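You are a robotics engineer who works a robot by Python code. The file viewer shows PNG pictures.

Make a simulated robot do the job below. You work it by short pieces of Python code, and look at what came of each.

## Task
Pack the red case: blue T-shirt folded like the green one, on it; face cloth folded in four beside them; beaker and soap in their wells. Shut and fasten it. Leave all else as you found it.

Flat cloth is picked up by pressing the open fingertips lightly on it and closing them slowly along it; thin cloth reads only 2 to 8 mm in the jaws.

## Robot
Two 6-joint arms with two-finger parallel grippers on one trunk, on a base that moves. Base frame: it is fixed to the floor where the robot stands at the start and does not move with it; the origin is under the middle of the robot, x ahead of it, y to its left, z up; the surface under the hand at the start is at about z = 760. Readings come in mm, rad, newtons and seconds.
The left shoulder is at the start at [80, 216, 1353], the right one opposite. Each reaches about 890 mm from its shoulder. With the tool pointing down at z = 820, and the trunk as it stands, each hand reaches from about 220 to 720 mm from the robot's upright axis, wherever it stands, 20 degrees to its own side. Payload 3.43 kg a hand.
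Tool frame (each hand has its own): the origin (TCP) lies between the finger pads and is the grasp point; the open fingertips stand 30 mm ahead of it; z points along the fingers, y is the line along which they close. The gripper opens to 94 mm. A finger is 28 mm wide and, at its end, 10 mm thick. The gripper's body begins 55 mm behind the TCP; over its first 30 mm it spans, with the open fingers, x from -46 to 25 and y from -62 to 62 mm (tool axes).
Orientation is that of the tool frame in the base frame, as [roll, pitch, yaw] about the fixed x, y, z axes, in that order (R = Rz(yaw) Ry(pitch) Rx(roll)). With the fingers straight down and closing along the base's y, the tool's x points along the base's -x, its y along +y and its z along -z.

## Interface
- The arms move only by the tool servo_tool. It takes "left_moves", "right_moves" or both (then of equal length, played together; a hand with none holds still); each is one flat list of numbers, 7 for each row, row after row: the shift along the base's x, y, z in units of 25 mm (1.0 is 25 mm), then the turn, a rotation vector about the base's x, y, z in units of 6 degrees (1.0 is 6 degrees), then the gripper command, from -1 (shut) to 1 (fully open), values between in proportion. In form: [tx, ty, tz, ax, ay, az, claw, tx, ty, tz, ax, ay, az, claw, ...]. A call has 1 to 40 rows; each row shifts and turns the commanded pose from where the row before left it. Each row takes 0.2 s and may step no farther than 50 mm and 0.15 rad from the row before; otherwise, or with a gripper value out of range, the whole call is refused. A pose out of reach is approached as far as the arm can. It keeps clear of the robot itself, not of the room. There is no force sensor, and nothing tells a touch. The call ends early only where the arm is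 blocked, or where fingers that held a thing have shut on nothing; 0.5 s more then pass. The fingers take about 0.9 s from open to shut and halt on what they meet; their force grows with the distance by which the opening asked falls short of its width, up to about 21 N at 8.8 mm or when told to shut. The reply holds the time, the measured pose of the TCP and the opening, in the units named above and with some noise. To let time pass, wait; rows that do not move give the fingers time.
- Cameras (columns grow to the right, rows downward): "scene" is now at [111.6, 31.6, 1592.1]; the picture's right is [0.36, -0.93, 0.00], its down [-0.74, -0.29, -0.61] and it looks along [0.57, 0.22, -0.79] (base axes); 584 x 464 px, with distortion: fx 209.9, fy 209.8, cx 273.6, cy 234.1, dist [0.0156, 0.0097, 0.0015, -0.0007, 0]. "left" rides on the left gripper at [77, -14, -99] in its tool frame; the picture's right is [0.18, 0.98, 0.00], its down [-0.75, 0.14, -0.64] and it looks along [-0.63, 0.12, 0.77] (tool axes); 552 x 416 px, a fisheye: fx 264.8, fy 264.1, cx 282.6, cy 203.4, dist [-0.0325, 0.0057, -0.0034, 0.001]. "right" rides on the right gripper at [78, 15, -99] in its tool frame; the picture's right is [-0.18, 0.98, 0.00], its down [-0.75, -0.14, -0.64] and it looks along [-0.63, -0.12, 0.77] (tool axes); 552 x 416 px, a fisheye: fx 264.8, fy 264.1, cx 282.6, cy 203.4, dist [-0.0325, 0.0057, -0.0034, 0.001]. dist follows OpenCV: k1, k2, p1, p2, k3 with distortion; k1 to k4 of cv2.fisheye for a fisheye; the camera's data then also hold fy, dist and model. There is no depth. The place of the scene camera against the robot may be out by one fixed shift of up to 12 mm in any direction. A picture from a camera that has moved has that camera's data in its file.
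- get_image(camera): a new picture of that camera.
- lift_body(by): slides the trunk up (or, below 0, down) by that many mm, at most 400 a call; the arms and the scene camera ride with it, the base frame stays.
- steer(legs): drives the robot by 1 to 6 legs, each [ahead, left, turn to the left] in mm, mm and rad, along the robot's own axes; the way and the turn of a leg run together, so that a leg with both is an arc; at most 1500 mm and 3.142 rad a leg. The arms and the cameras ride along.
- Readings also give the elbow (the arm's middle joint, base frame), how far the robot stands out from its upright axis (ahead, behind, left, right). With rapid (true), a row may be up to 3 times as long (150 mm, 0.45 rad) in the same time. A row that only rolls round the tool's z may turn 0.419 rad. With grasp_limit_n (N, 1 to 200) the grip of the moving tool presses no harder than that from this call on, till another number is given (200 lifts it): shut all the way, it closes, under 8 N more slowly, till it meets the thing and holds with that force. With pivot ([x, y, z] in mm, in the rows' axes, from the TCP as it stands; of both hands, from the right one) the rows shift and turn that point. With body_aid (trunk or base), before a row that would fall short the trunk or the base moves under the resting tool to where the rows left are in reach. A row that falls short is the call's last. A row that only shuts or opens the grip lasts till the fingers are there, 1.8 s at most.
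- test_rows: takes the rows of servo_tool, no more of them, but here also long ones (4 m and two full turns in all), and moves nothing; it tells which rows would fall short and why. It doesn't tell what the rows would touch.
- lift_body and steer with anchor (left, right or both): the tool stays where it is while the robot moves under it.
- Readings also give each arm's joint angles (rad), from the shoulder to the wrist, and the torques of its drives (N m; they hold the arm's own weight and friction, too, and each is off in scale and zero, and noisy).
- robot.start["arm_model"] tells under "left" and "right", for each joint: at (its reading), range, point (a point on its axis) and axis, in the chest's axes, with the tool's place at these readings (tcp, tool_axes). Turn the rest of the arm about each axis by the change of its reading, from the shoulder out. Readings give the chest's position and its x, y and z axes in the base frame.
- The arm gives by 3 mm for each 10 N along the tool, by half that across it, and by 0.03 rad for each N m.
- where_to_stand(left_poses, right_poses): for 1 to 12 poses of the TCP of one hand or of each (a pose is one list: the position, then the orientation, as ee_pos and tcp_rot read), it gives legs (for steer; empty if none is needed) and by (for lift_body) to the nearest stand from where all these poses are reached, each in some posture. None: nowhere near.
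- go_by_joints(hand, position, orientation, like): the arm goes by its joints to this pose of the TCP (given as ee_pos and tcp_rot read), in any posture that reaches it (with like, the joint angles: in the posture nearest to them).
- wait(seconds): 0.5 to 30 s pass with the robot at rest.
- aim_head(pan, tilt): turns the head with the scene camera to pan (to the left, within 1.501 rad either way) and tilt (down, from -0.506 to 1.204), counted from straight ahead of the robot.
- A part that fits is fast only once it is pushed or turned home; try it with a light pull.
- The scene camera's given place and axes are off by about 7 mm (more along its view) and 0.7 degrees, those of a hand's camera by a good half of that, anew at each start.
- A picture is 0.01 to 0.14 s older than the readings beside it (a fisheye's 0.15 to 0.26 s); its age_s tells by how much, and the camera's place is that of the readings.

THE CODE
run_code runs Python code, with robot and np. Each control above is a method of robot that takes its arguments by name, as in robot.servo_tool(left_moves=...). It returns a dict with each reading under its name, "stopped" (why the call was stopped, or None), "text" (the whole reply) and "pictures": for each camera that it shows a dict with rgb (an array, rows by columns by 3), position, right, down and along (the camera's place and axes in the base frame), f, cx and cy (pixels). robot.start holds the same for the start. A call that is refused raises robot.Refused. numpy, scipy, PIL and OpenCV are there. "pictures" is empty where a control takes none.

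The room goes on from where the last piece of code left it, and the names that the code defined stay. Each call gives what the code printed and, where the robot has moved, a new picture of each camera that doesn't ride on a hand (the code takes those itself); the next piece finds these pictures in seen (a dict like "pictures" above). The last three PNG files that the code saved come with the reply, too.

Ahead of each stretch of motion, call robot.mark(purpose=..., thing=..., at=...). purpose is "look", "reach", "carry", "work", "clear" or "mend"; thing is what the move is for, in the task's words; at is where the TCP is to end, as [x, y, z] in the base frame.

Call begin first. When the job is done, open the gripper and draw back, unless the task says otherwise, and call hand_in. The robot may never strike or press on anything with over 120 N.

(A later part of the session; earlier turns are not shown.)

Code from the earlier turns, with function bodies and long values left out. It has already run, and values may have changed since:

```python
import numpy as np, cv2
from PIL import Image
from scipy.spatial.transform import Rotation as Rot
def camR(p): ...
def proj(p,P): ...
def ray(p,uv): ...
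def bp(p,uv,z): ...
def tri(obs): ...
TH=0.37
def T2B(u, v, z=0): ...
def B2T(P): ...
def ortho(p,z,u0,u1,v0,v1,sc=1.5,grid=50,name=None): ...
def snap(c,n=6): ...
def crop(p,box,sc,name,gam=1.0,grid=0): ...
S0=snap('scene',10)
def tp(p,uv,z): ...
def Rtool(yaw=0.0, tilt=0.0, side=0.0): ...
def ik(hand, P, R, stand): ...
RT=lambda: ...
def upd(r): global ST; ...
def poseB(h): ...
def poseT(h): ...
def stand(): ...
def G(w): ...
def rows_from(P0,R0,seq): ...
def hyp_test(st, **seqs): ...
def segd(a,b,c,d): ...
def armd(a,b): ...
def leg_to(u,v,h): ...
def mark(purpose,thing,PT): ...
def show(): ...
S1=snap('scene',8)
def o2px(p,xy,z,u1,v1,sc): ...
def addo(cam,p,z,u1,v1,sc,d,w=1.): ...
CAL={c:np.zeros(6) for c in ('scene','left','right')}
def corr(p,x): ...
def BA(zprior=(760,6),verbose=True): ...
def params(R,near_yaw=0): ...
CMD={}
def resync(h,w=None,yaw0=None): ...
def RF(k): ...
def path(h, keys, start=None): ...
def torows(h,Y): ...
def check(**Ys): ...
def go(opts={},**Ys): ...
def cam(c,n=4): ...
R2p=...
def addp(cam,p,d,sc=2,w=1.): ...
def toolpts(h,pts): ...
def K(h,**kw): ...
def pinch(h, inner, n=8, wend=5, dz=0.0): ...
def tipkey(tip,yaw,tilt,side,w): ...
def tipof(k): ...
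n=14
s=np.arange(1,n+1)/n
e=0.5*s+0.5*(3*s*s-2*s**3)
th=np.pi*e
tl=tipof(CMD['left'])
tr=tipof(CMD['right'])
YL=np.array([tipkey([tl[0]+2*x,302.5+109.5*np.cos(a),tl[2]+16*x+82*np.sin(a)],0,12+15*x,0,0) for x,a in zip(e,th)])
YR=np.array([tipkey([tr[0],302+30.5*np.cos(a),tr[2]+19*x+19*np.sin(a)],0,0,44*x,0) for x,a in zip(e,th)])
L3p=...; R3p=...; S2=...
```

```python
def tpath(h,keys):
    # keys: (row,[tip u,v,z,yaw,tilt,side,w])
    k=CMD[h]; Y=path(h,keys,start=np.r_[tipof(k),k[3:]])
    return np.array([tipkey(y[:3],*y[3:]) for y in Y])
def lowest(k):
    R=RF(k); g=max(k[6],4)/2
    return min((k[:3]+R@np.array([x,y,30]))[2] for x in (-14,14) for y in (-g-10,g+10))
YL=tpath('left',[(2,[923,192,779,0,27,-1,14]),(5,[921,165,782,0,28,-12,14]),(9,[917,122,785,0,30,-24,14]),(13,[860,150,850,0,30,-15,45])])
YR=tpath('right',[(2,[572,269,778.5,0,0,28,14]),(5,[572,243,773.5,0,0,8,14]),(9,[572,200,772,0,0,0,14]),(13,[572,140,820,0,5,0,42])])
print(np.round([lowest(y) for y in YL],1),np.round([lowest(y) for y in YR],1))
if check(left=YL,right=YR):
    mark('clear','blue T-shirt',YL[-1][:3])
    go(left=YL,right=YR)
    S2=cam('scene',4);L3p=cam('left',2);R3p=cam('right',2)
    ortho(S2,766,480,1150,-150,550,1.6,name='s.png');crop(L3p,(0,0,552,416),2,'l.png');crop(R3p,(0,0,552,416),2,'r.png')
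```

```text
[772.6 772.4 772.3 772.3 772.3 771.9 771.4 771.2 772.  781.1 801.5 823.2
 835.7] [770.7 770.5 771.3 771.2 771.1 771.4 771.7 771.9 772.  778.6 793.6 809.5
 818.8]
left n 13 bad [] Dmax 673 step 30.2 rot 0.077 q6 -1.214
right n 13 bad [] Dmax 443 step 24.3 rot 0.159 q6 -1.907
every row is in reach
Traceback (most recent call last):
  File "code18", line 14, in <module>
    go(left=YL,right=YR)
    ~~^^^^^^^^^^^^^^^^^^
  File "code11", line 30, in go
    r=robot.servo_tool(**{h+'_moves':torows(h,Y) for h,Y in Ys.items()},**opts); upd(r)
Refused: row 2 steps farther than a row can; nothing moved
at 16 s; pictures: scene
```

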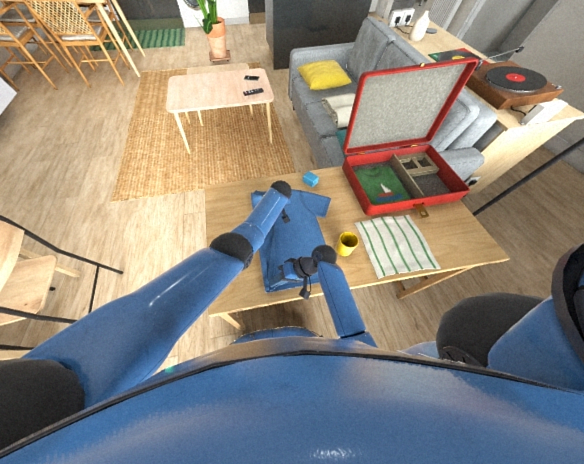

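```python
YL=tpath('left',[(1,[925,193,779,0,27,0,14]),(3,[923,192,779,0,27,-1,14]),(6,[921,165,782,0,28,-12,14]),(10,[917,122,785,0,30,-24,14]),(14,[860,150,850,0,30,-15,45])])
YR=tpath('right',[(1,[572,271.5,779.5,0,0,41,14]),(3,[572,269,778.5,0,0,28,14]),(6,[572,243,773.5,0,0,8,14]),(10,[572,200,772,0,0,0,14]),(14,[572,140,820,0,5,0,42])])
if check(left=YL,right=YR):
    go(left=YL,right=YR)
    S2=cam('scene',4);L3p=cam('left',2);R3p=cam('right',2)
    ortho(S2,766,480,1150,-150,550,1.6,name='s.png');crop(L3p,(0,0,552,416),2,'l.png');crop(R3p,(0,0,552,416),2,'r.png')
```

```text
left n 14 bad [] Dmax 674 step 30.2 rot 0.077 q6 -1.214
right n 14 bad [] Dmax 450 step 24.3 rot 0.13 q6 -1.907
every row is in reach
left at [845.4 157.3 875.2] err [-0.1 -0.4  0.1] ang [ -0.1  30.  -15.1] gap 44.6 tq [-0.82, 17.57, -0.09, 8.03, -0.09, 0.42, 0.02]
right at [569.7 139.4 850. ] err [ 0.3 -0.6  0.1] ang [-0.   5.1 -0.1] gap 42.1 tq [-0.01, 5.11, 0.28, 6.45, -0.03, 0.04, -0.12]
at 20 s; pictures: scene, s.png, l.png, r.png
```

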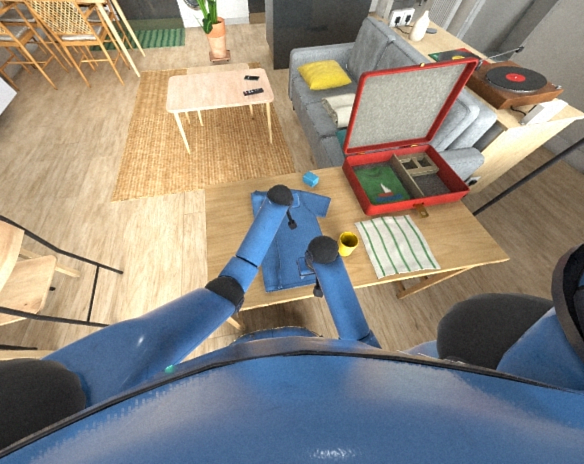

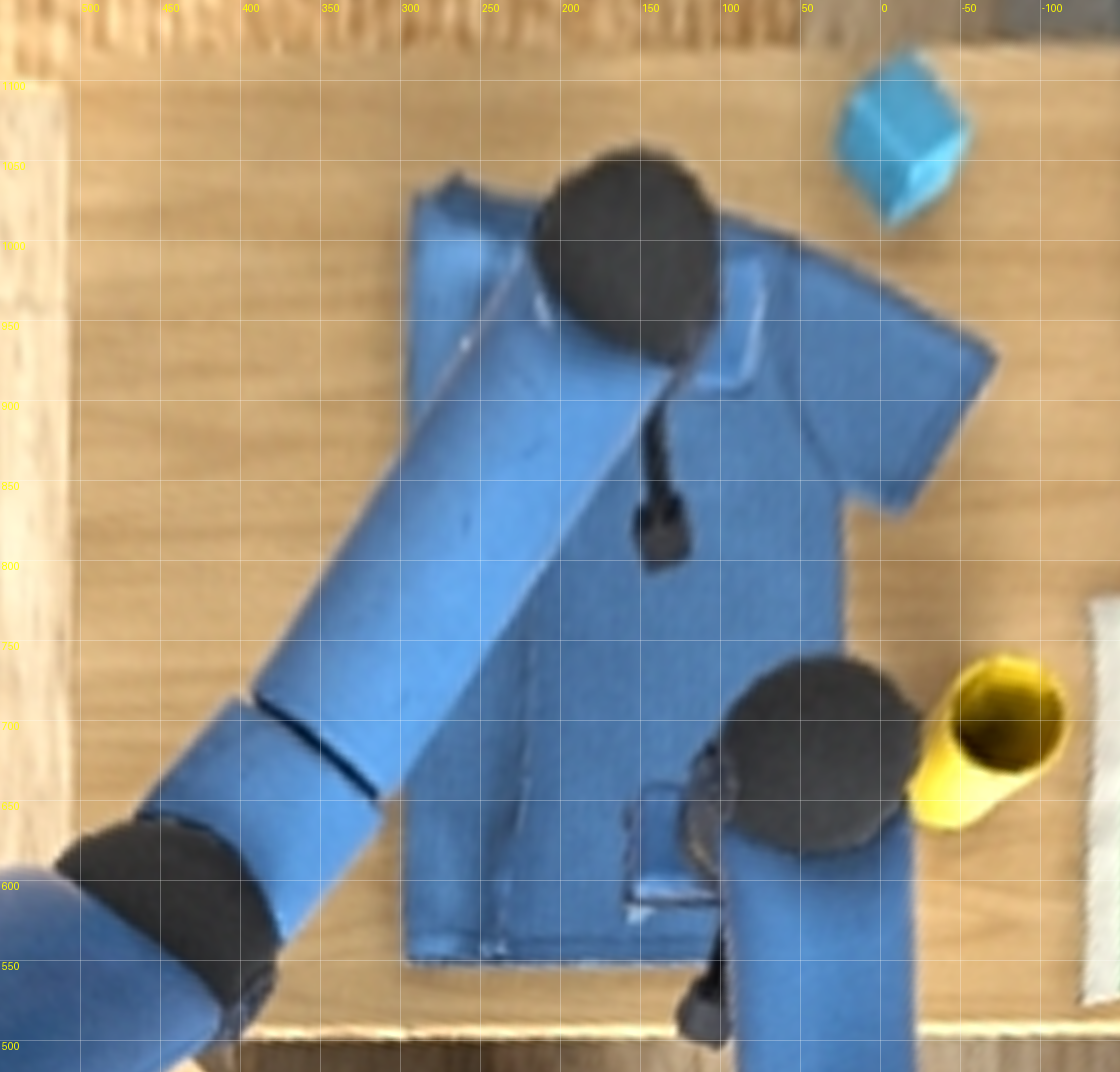

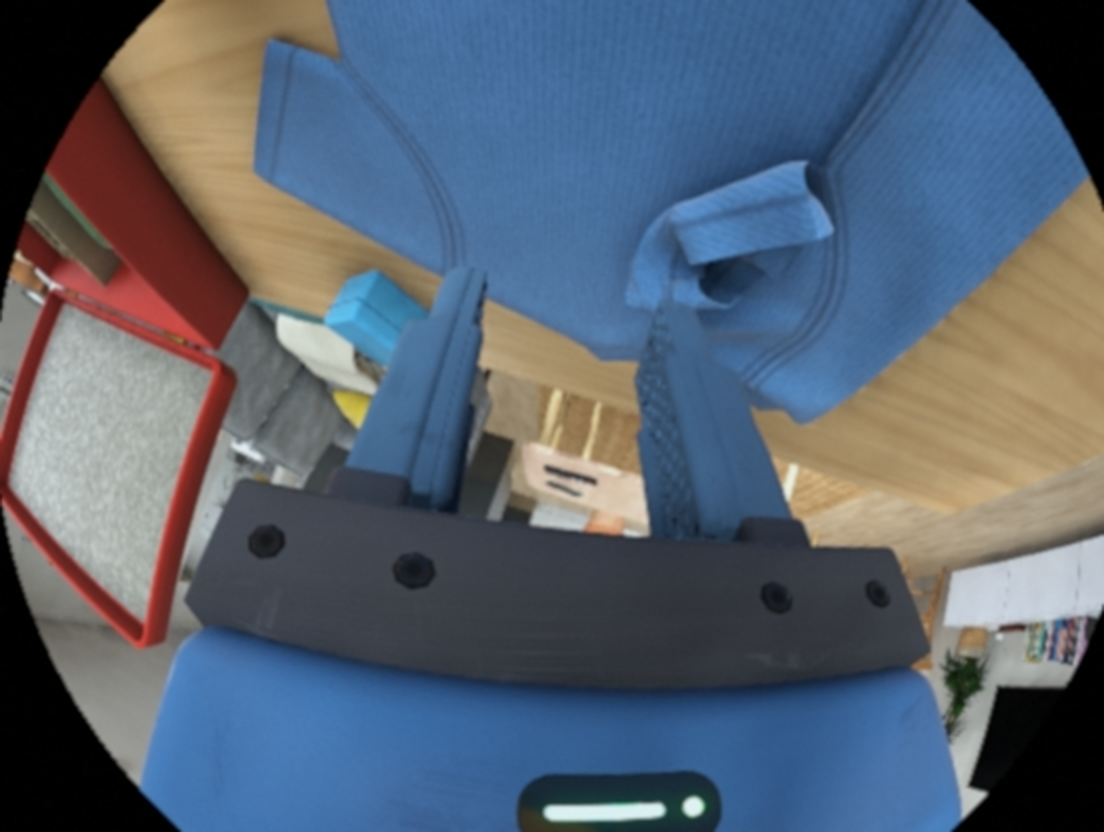

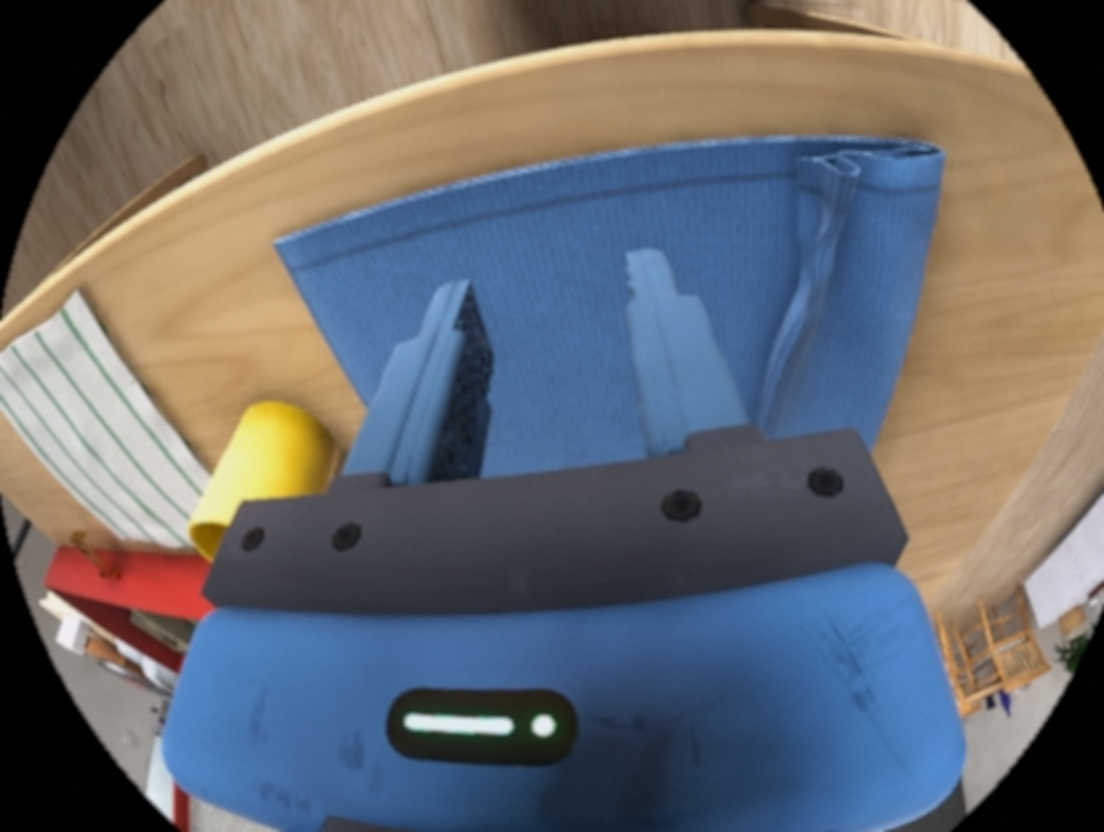

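```python
L3p=cam('left',6)
crop(L3p,(270,50,450,220),6,'l.png')
ortho(L3p,770,760,1080,40,340,3.5,name='s.png')
# base height: move S0 into the present robot pose
def ride(p,st0,st1):
    R=Rot.from_euler('z',st1[2]-st0[2]).as_matrix(); q=dict(p)
    q['position']=R@(np.array(p['position'])-T2B(st0[0],st0[1],0))+T2B(st1[0],st1[1],0)
    for k in ('right','down','along'): q[k]=R@np.array(p[k])
    return q
S0r=ride(corr(S0,CAL['scene']),(0.4,0,-TH),stand())
X,e=tri([(S0r,(270,364.5)),(corr(R2p,CAL['right']),(299.5,4.5))]); print(B2T(X),e)
crop(R2p,(120,0,380,60),5,'r.png',0.7,10)
```

```text
[469.28661424 404.35419724 343.33780037] [0.9, 0.9]
at 20 s; pictures: l.png, s.png, r.png
```

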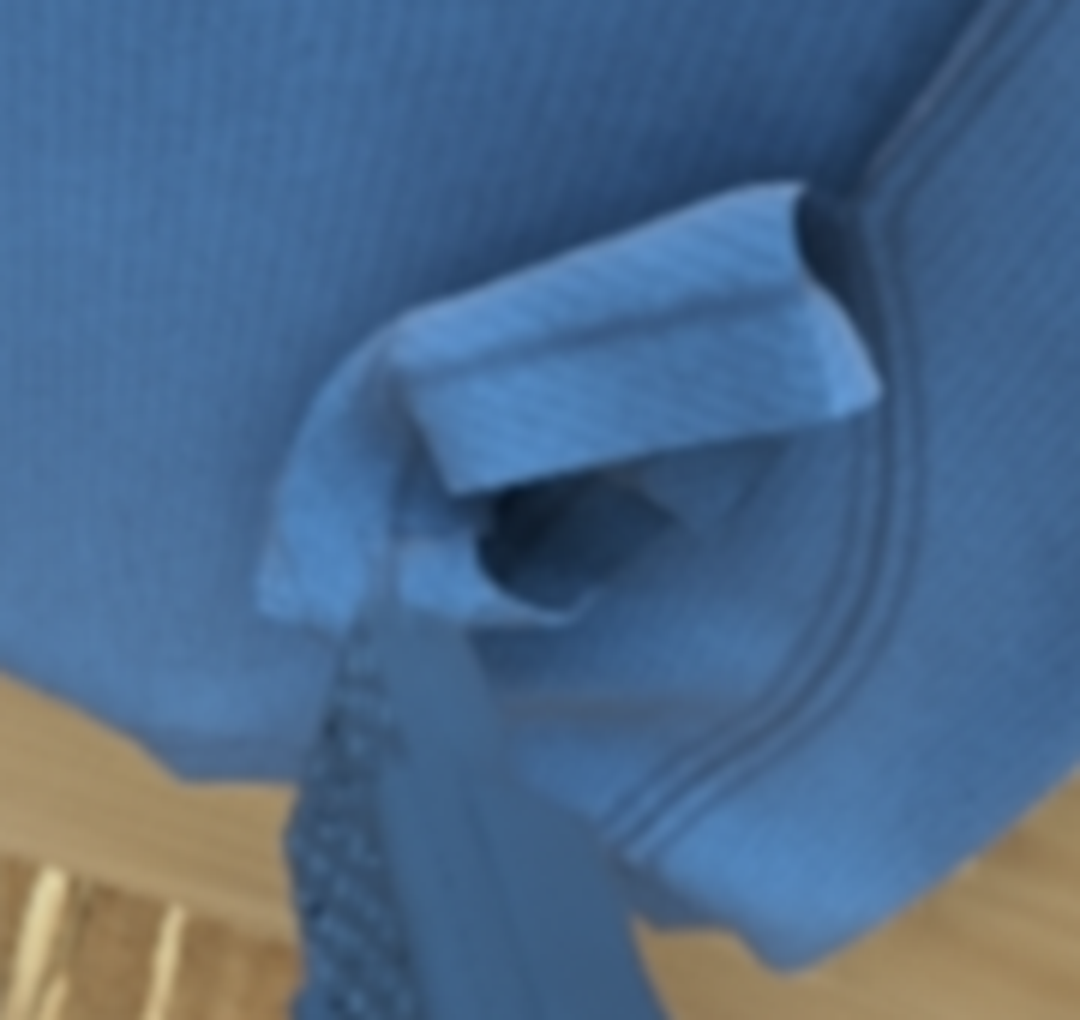

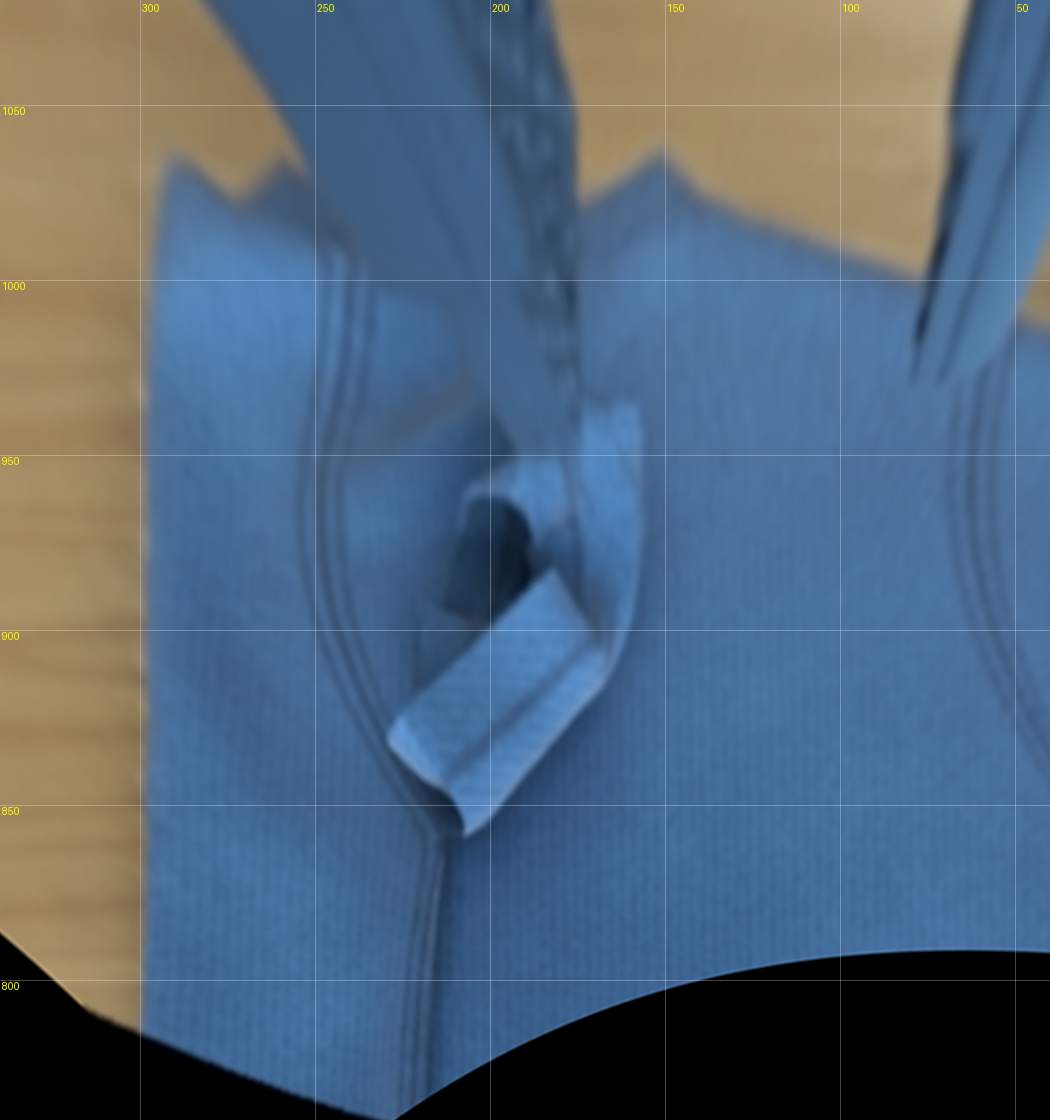

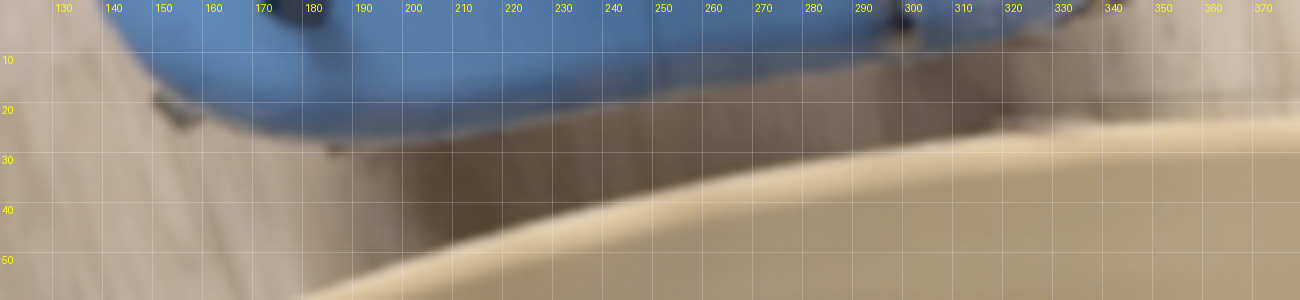

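```python
res=[]
for u in (230,250,270,290):
 for v in (60,80,100,120):
  for h in (-6,0,6,12):
   for zc in (1318,):
    for tn in (0,8):
     for tf in (22,28):
      st=(u,v,np.radians(h),zc)
      Rq=[tipkey([915,-50,790],0,10,0,30),tipkey([915,-50,761],0,10,0,30),tipkey([915,108,870],0,(10+tf)/2,0,0),tipkey([918,256,778],0,tf,0,0)]
      Lq=[tipkey([570,35,790],0,tn,0,30),tipkey([570,35,761],0,tn,0,30),tipkey([570,108,810],0,tn,-10,0),tipkey([570,172,776],0,tn,-20,0)]
      a=[ik('left',k[:3],RF(k),st) for k in Lq]; b=[ik('right',k[:3],RF(k),st) for k in Rq]
      if not all(k['ok'] for k in a+b): continue
      az=max(-k['q'][0] for k in a)
      res.append((round(min(armd(x,y) for x,y in zip(a,b))),u,v,h,tn,tf,round(float(az),2),round(max(k['D'] for k in b))))
res.sort(reverse=True)
for r in [r for r in res if r[6]<0.97][:25]: print(r)
st=stand(); print('ref',ik('right',[572,352,792],Rtool(),st)['q'],armd(ik('right',[572,352,815],Rtool(),st),ik('left',[917,432,815],Rtool(0,12),st)))
```

```text
(43, 290, 60, 6, 0, 28, 0.94, 667)
(43, 290, 60, 6, 0, 22, 0.94, 676)
(40, 270, 60, 6, 0, 28, 0.9, 680)
(34, 290, 80, 0, 0, 28, 0.92, 675)
(33, 250, 60, 12, 0, 28, 0.93, 672)
(33, 250, 60, 12, 0, 22, 0.93, 682)
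(28, 270, 80, 6, 0, 28, 0.94, 668)
(28, 270, 80, 6, 0, 22, 0.94, 678)
(28, 250, 80, 6, 8, 28, 0.96, 682)
(27, 250, 80, 6, 0, 28, 0.9, 682)
(24, 290, 100, -6, 0, 28, 0.88, 683)
(22, 290, 100, 0, 0, 28, 0.95, 664)
(22, 290, 100, 0, 0, 22, 0.95, 674)
(20, 270, 100, 0, 0, 28, 0.91, 677)
(20, 230, 80, 12, 0, 28, 0.94, 674)
(15, 250, 100, 6, 0, 28, 0.93, 671)
(15, 250, 100, 6, 0, 22, 0.93, 681)
(13, 290, 120, -6, 0, 28, 0.92, 672)
(13, 290, 120, -6, 0, 22, 0.92, 683)
(9, 270, 120, 0, 0, 28, 0.94, 666)
(9, 270, 120, 0, 0, 22, 0.94, 677)
(8, 250, 120, 0, 0, 28, 0.9, 680)
(2, 230, 120, 6, 0, 28, 0.93, 674)
ref [ 0.833  0.05   0.     1.759  0.    -1.809 -0.774] 28.74440066196445
at 20 s; pictures: none, as the robot has not moved
```

```python
def pre(k,st1):
    # pose k at stand st1, expressed at the present stand
    st0=stand(); R=Rot.from_euler('z',st0[2]-st1[2]).as_matrix(); k=np.array(k,float).copy()
    k[:3]=R@(k[:3]-[st1[0],st1[1],st1[3]])+[st0[0],st0[1],st0[3]]; k[3]+=np.degrees(st0[2]-st1[2]); return k
st2=(285,80,np.radians(2),1318)
kl=pre(tipkey([895,240,815],-10,0,0,0),st2); kr=pre(tipkey([915,-50,815],0,3,0,30),st2); print(kl,kr)
YL=path('left',[(5,[850,310,870,-8,16,-5,14]),(11,kl)])
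YR=path('right',[(3,[585,110,862,0,10,0,38]),(7,[735,100,862,-3,12,0,34]),(11,kr)])
if check(left=YL,right=YR):
    mark('reach','blue T-shirt',[895,240,800])
    go(left=YL,right=YR)
    upd(robot.steer(legs=[leg_to(*st2[:3])])); 
    upd(robot.aim_head(pan=0.12,tilt=1.05)); show(); resync('left');resync('right')
    S3=cam('scene',6);L4=cam('left',3);R4=cam('right',3)
    ortho(S3,766,480,1150,-300,450,1.6,name='s.png');crop(L4,(0,0,552,416),2,'l.png');crop(R4,(0,0,552,416),2,'r.png')
```

```text
[860.97167038 413.94389993 845.         -15.33340628   0.
   0.           0.        ] [852.36597522 123.48632297 844.95888604  -5.33340628   3.
   0.          30.        ]
left n 11 bad [] Dmax 604 step 36.7 rot 0.072 q6 -1.752
right n 11 bad [] Dmax 600 step 46.8 rot 0.054 q6 -1.891
every row is in reach
left at [860.4 413.4 844.6] err [-0.5 -0.5 -0.4] ang [-15.2  -0.   -0.1] gap 0.0 tq [-0.24, 18.16, -0.05, 7.57, -0.04, -0.09, -0.1]
right at [853.1 122.9 844.9] err [ 0.7 -0.6 -0.1] ang [-5.3  2.9  0.1] gap 31.3 tq [0.44, 18.65, -0.67, 7.36, 0.07, 0.11, -0.14]
t 25.3 stop None stand [2.85087e+02 7.85220e+01 3.00000e-02 1.31800e+03]
left [895.6 235.4 844.6] z [ 0.002 -0.002 -1.   ] y [ 0.175  0.984 -0.002] gap 0.0 q [-0.143, 0.552, 0.0, 1.201, 0.002, -1.751, -0.063] tq [-0.63, 17.67, -0.03, 7.79, 0.04, -0.19, -0.03]
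right [913.2 -55.  845.2] z [ 0.052  0.    -0.999] y [0.003 1.    0.   ] gap 31.3 q [-0.119, 0.539, 0.0, 1.222, -0.009, -1.709, 0.152] tq [0.82, 19.12, -0.21, 7.35, -0.05, -0.03, -0.17]
at 25 s; pictures: scene, s.png, l.png, r.png
```

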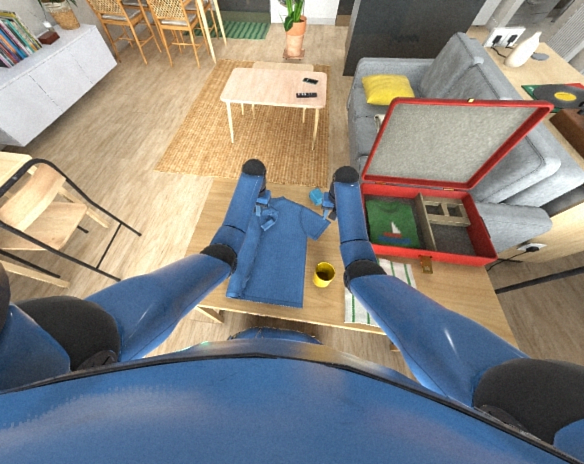

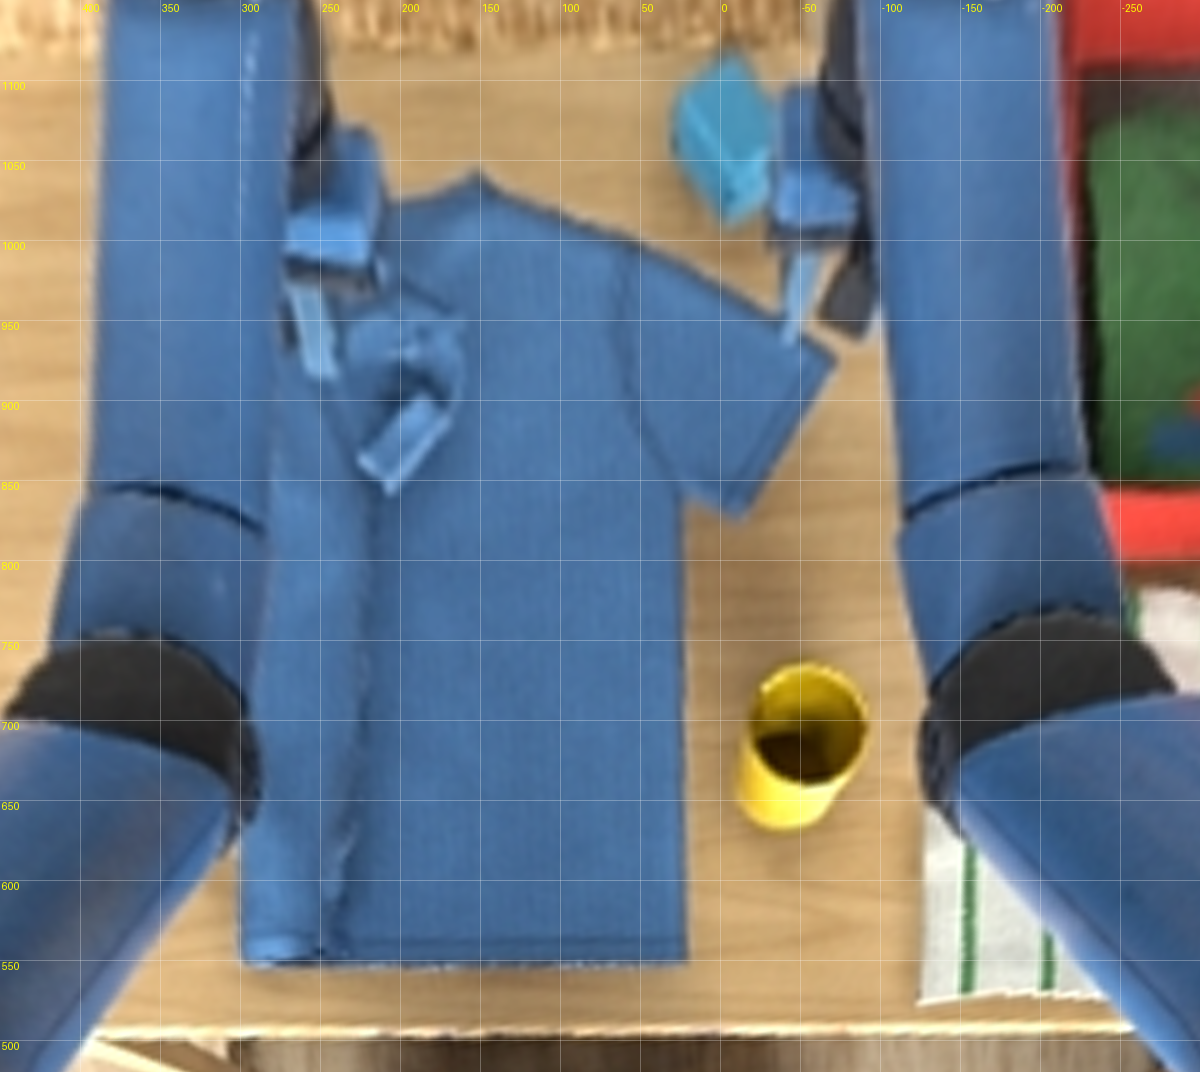

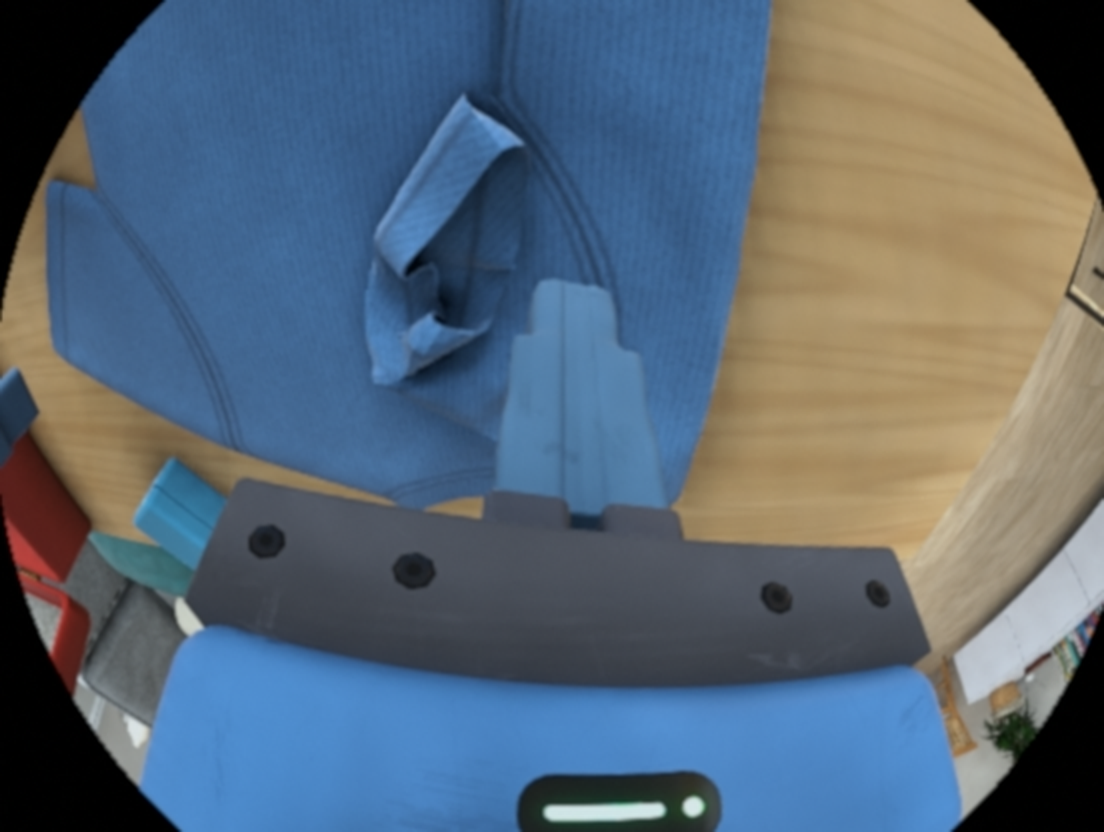

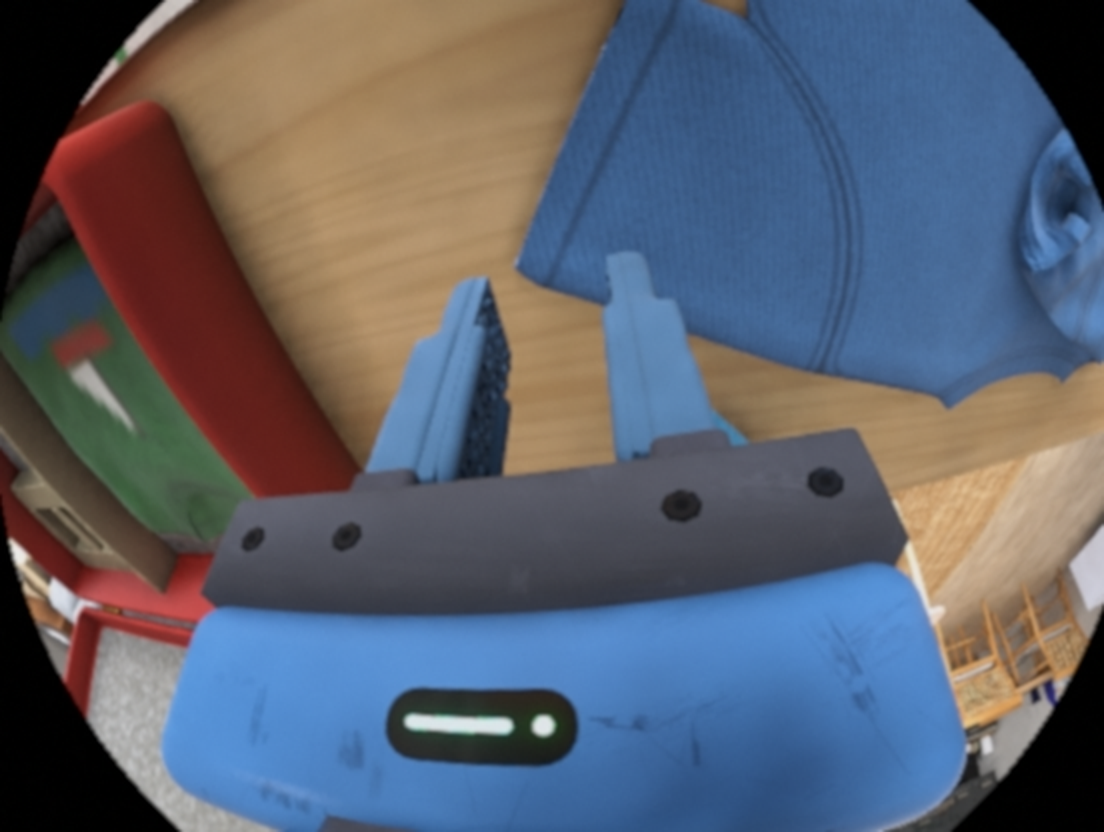

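```python
ortho(L4,770,780,1060,60,340,3.5,name='l.png')
A=[ortho(p,778,780,1150,-500,-170,1.6) for p in (S3,R4,corr(S0,CAL['scene']))]
W=Image.new('RGB',(A[0].size[0]*3,A[0].size[1]))
for i,a in enumerate(A): W.paste(a,(i*a.size[0],0))
W.save('s.png')
ortho(R4,764,780,1060,-140,140,3.5,name='r.png')
print('sail tip',[ (np.round(B2T(X),1),e) for X,e in [tri([(R4,(137/2,433/2)),(corr(S0,CAL['scene']),(332.7,201.5)),(corr(S1,CAL['scene']),(380.3,182.5))])]])
```

```text
sail tip [(array([ 959.8, -326.7,  781.8]), [1.0, 0.5, 1.4])]
at 25 s; pictures: l.png, s.png, r.png
```

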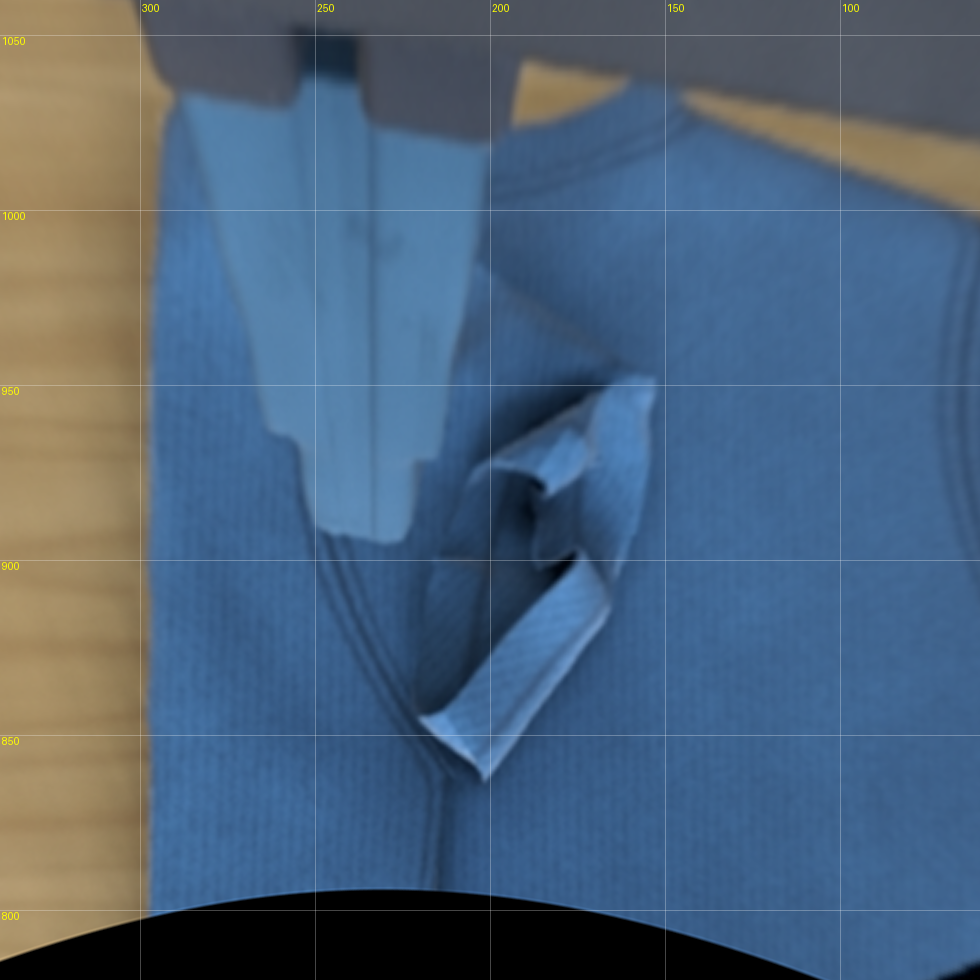

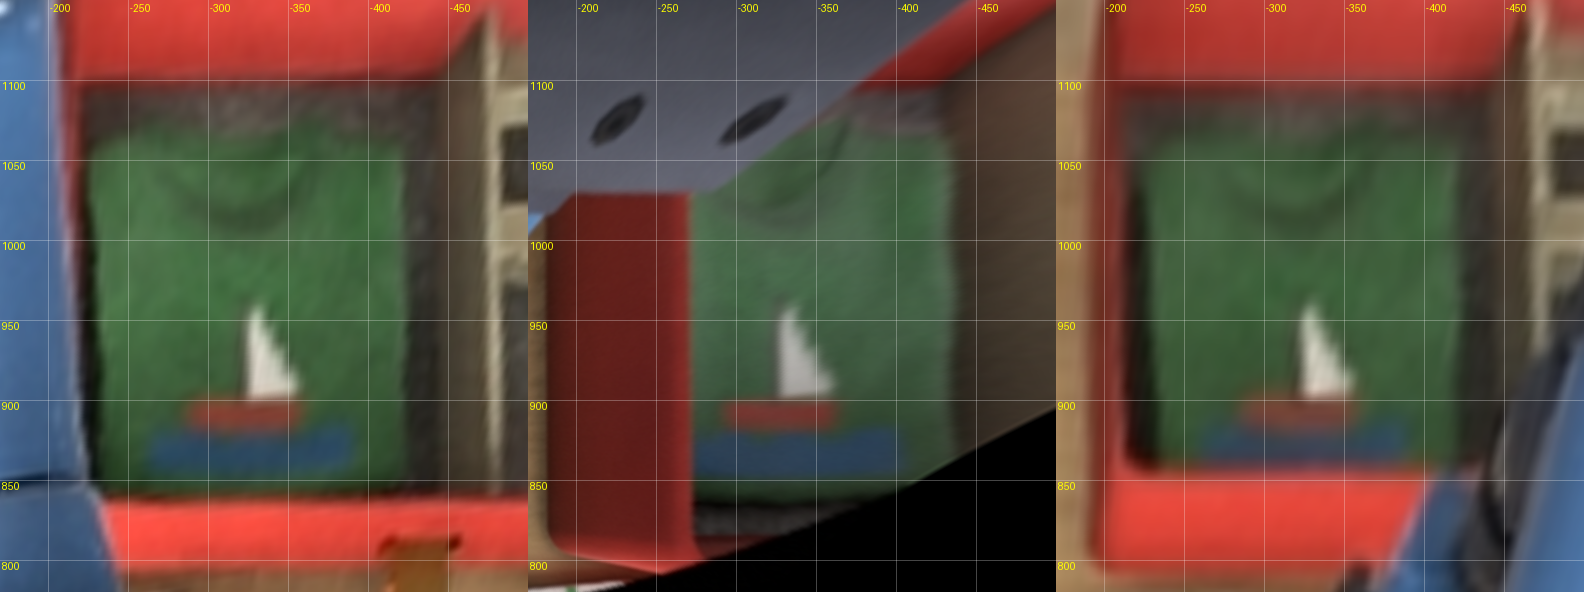

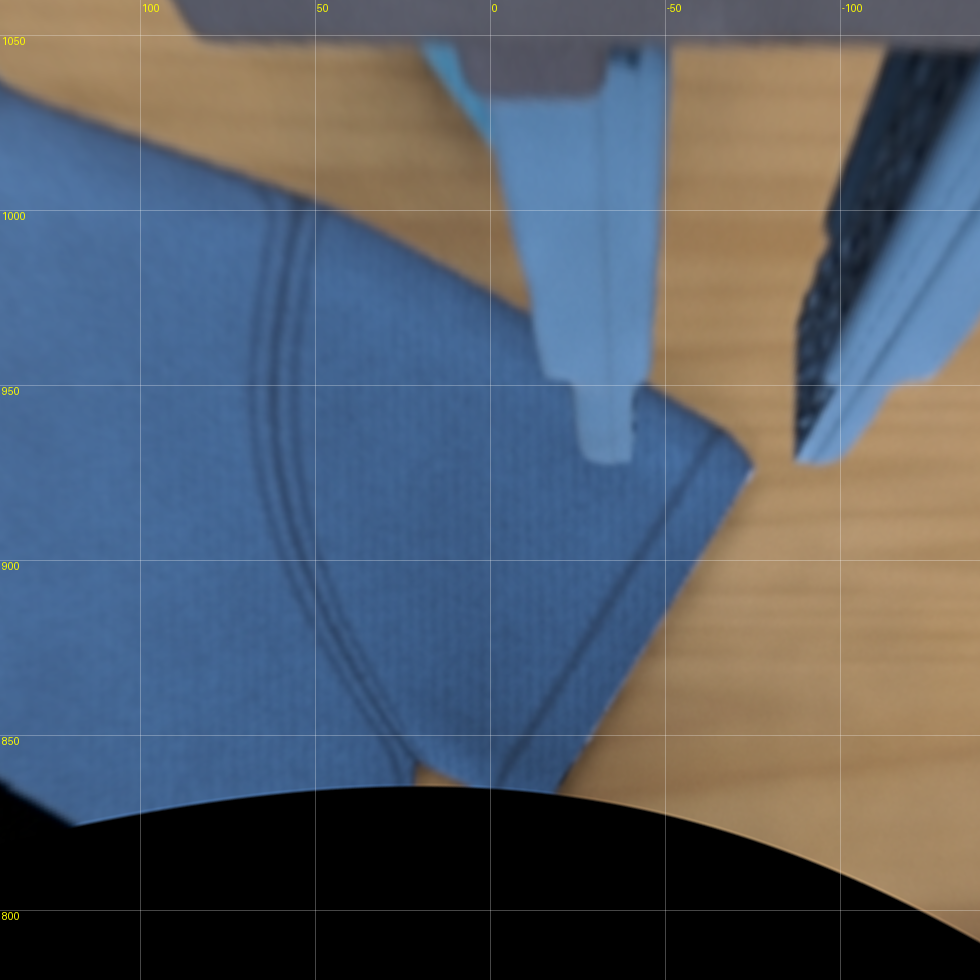

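```python
mark('mend','blue T-shirt',[892,190,795])
YL=tpath('left',[(3,[900,237,775,-10,0,0,0]),(5,[900,237,765,-10,0,0,0])])
k=YL[-1].copy(); yv=RF(k)[:2,1]; ws=np.linspace(0,94,10)[1:]; Y2=[]
for w in list(ws):
    y=k.copy(); y[6]=w; y[:2]-=yv*max(w-4,0)/2; Y2.append(y)
y=Y2[-1].copy(); y[:2]=k[:2]-yv*47; Y2.append(y)
YL=np.vstack([YL,Y2])
if check(left=YL):
    go(left=YL)
    L4=cam('left',3);R4=cam('right',3)
    crop(L4,(0,0,552,416),2,'l.png');crop(R4,(0,0,552,416),2,'r.png')
```

```text
left n 15 bad [] Dmax 631 step 16.2 rot 0.001 q6 -1.712
every row is in reach
left at [891.8 192.2 795.4] err [-0.1  1.5  0.4] ang [-10.1   0.1   0. ] gap 93.8 tq [-0.2, 16.61, -0.23, 7.44, -0.04, -0.28, -0.06]
at 29 s; pictures: scene, l.png, r.png
```

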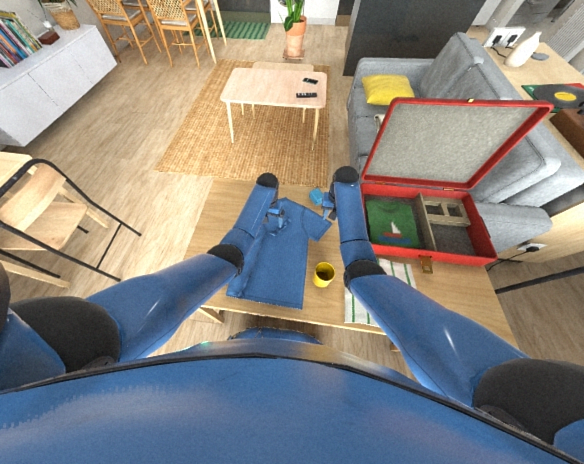

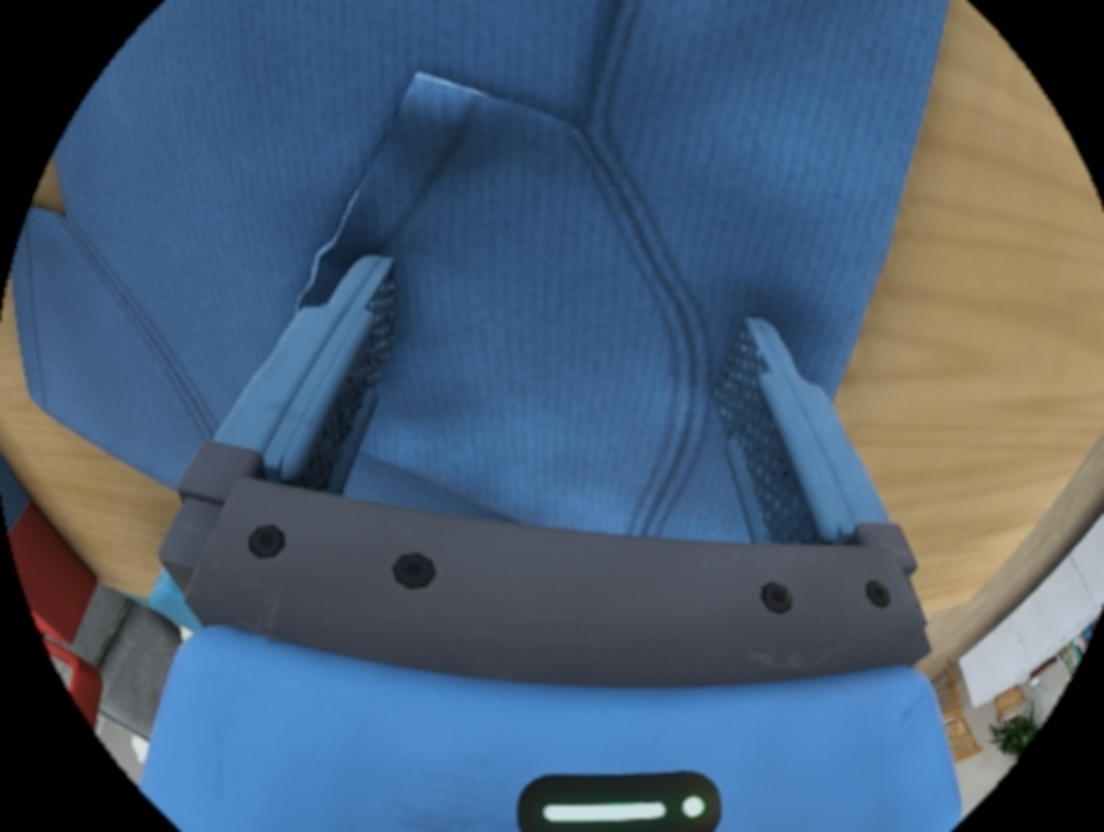

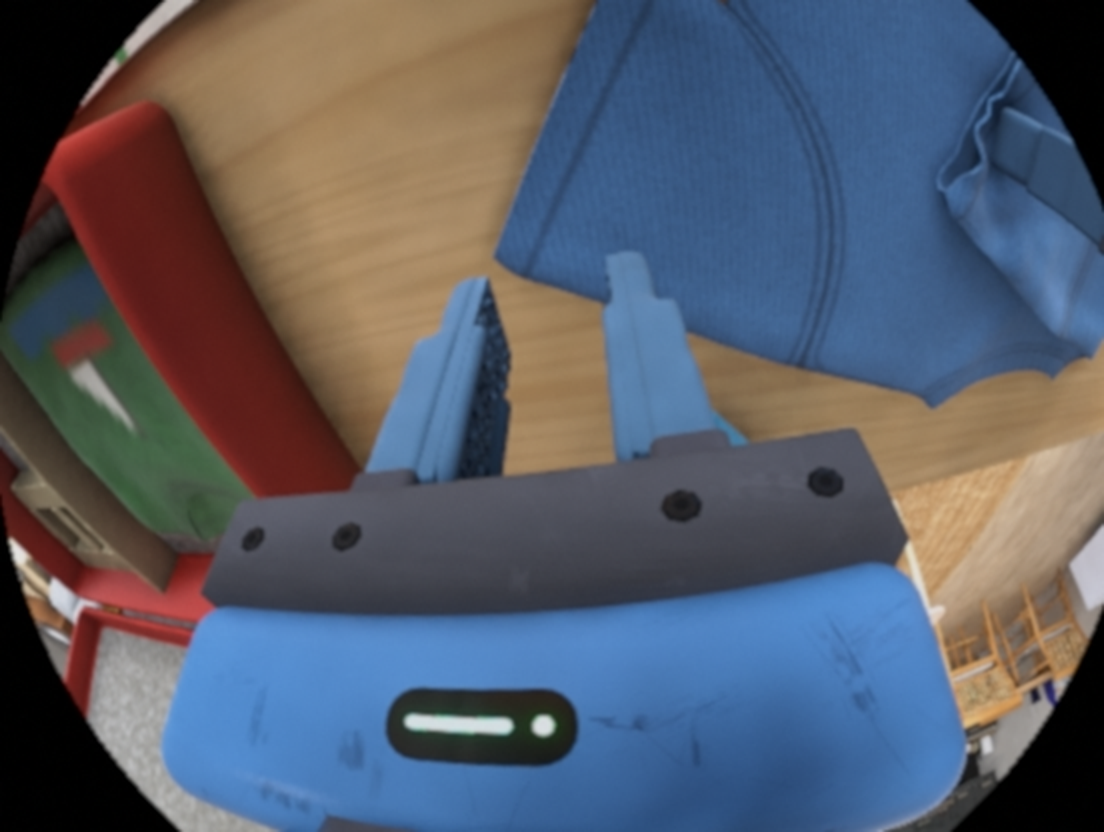

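```python
S3=cam('scene',6)
ortho(S3,764,480,1150,-300,450,1.6,name='s.png')
ortho(R4,764,780,1060,-140,200,3.5,name='r.png')
ortho(L4,767,780,1060,-40,340,3,name='l.png')
```

```text
at 29 s; pictures: s.png, r.png, l.png
```

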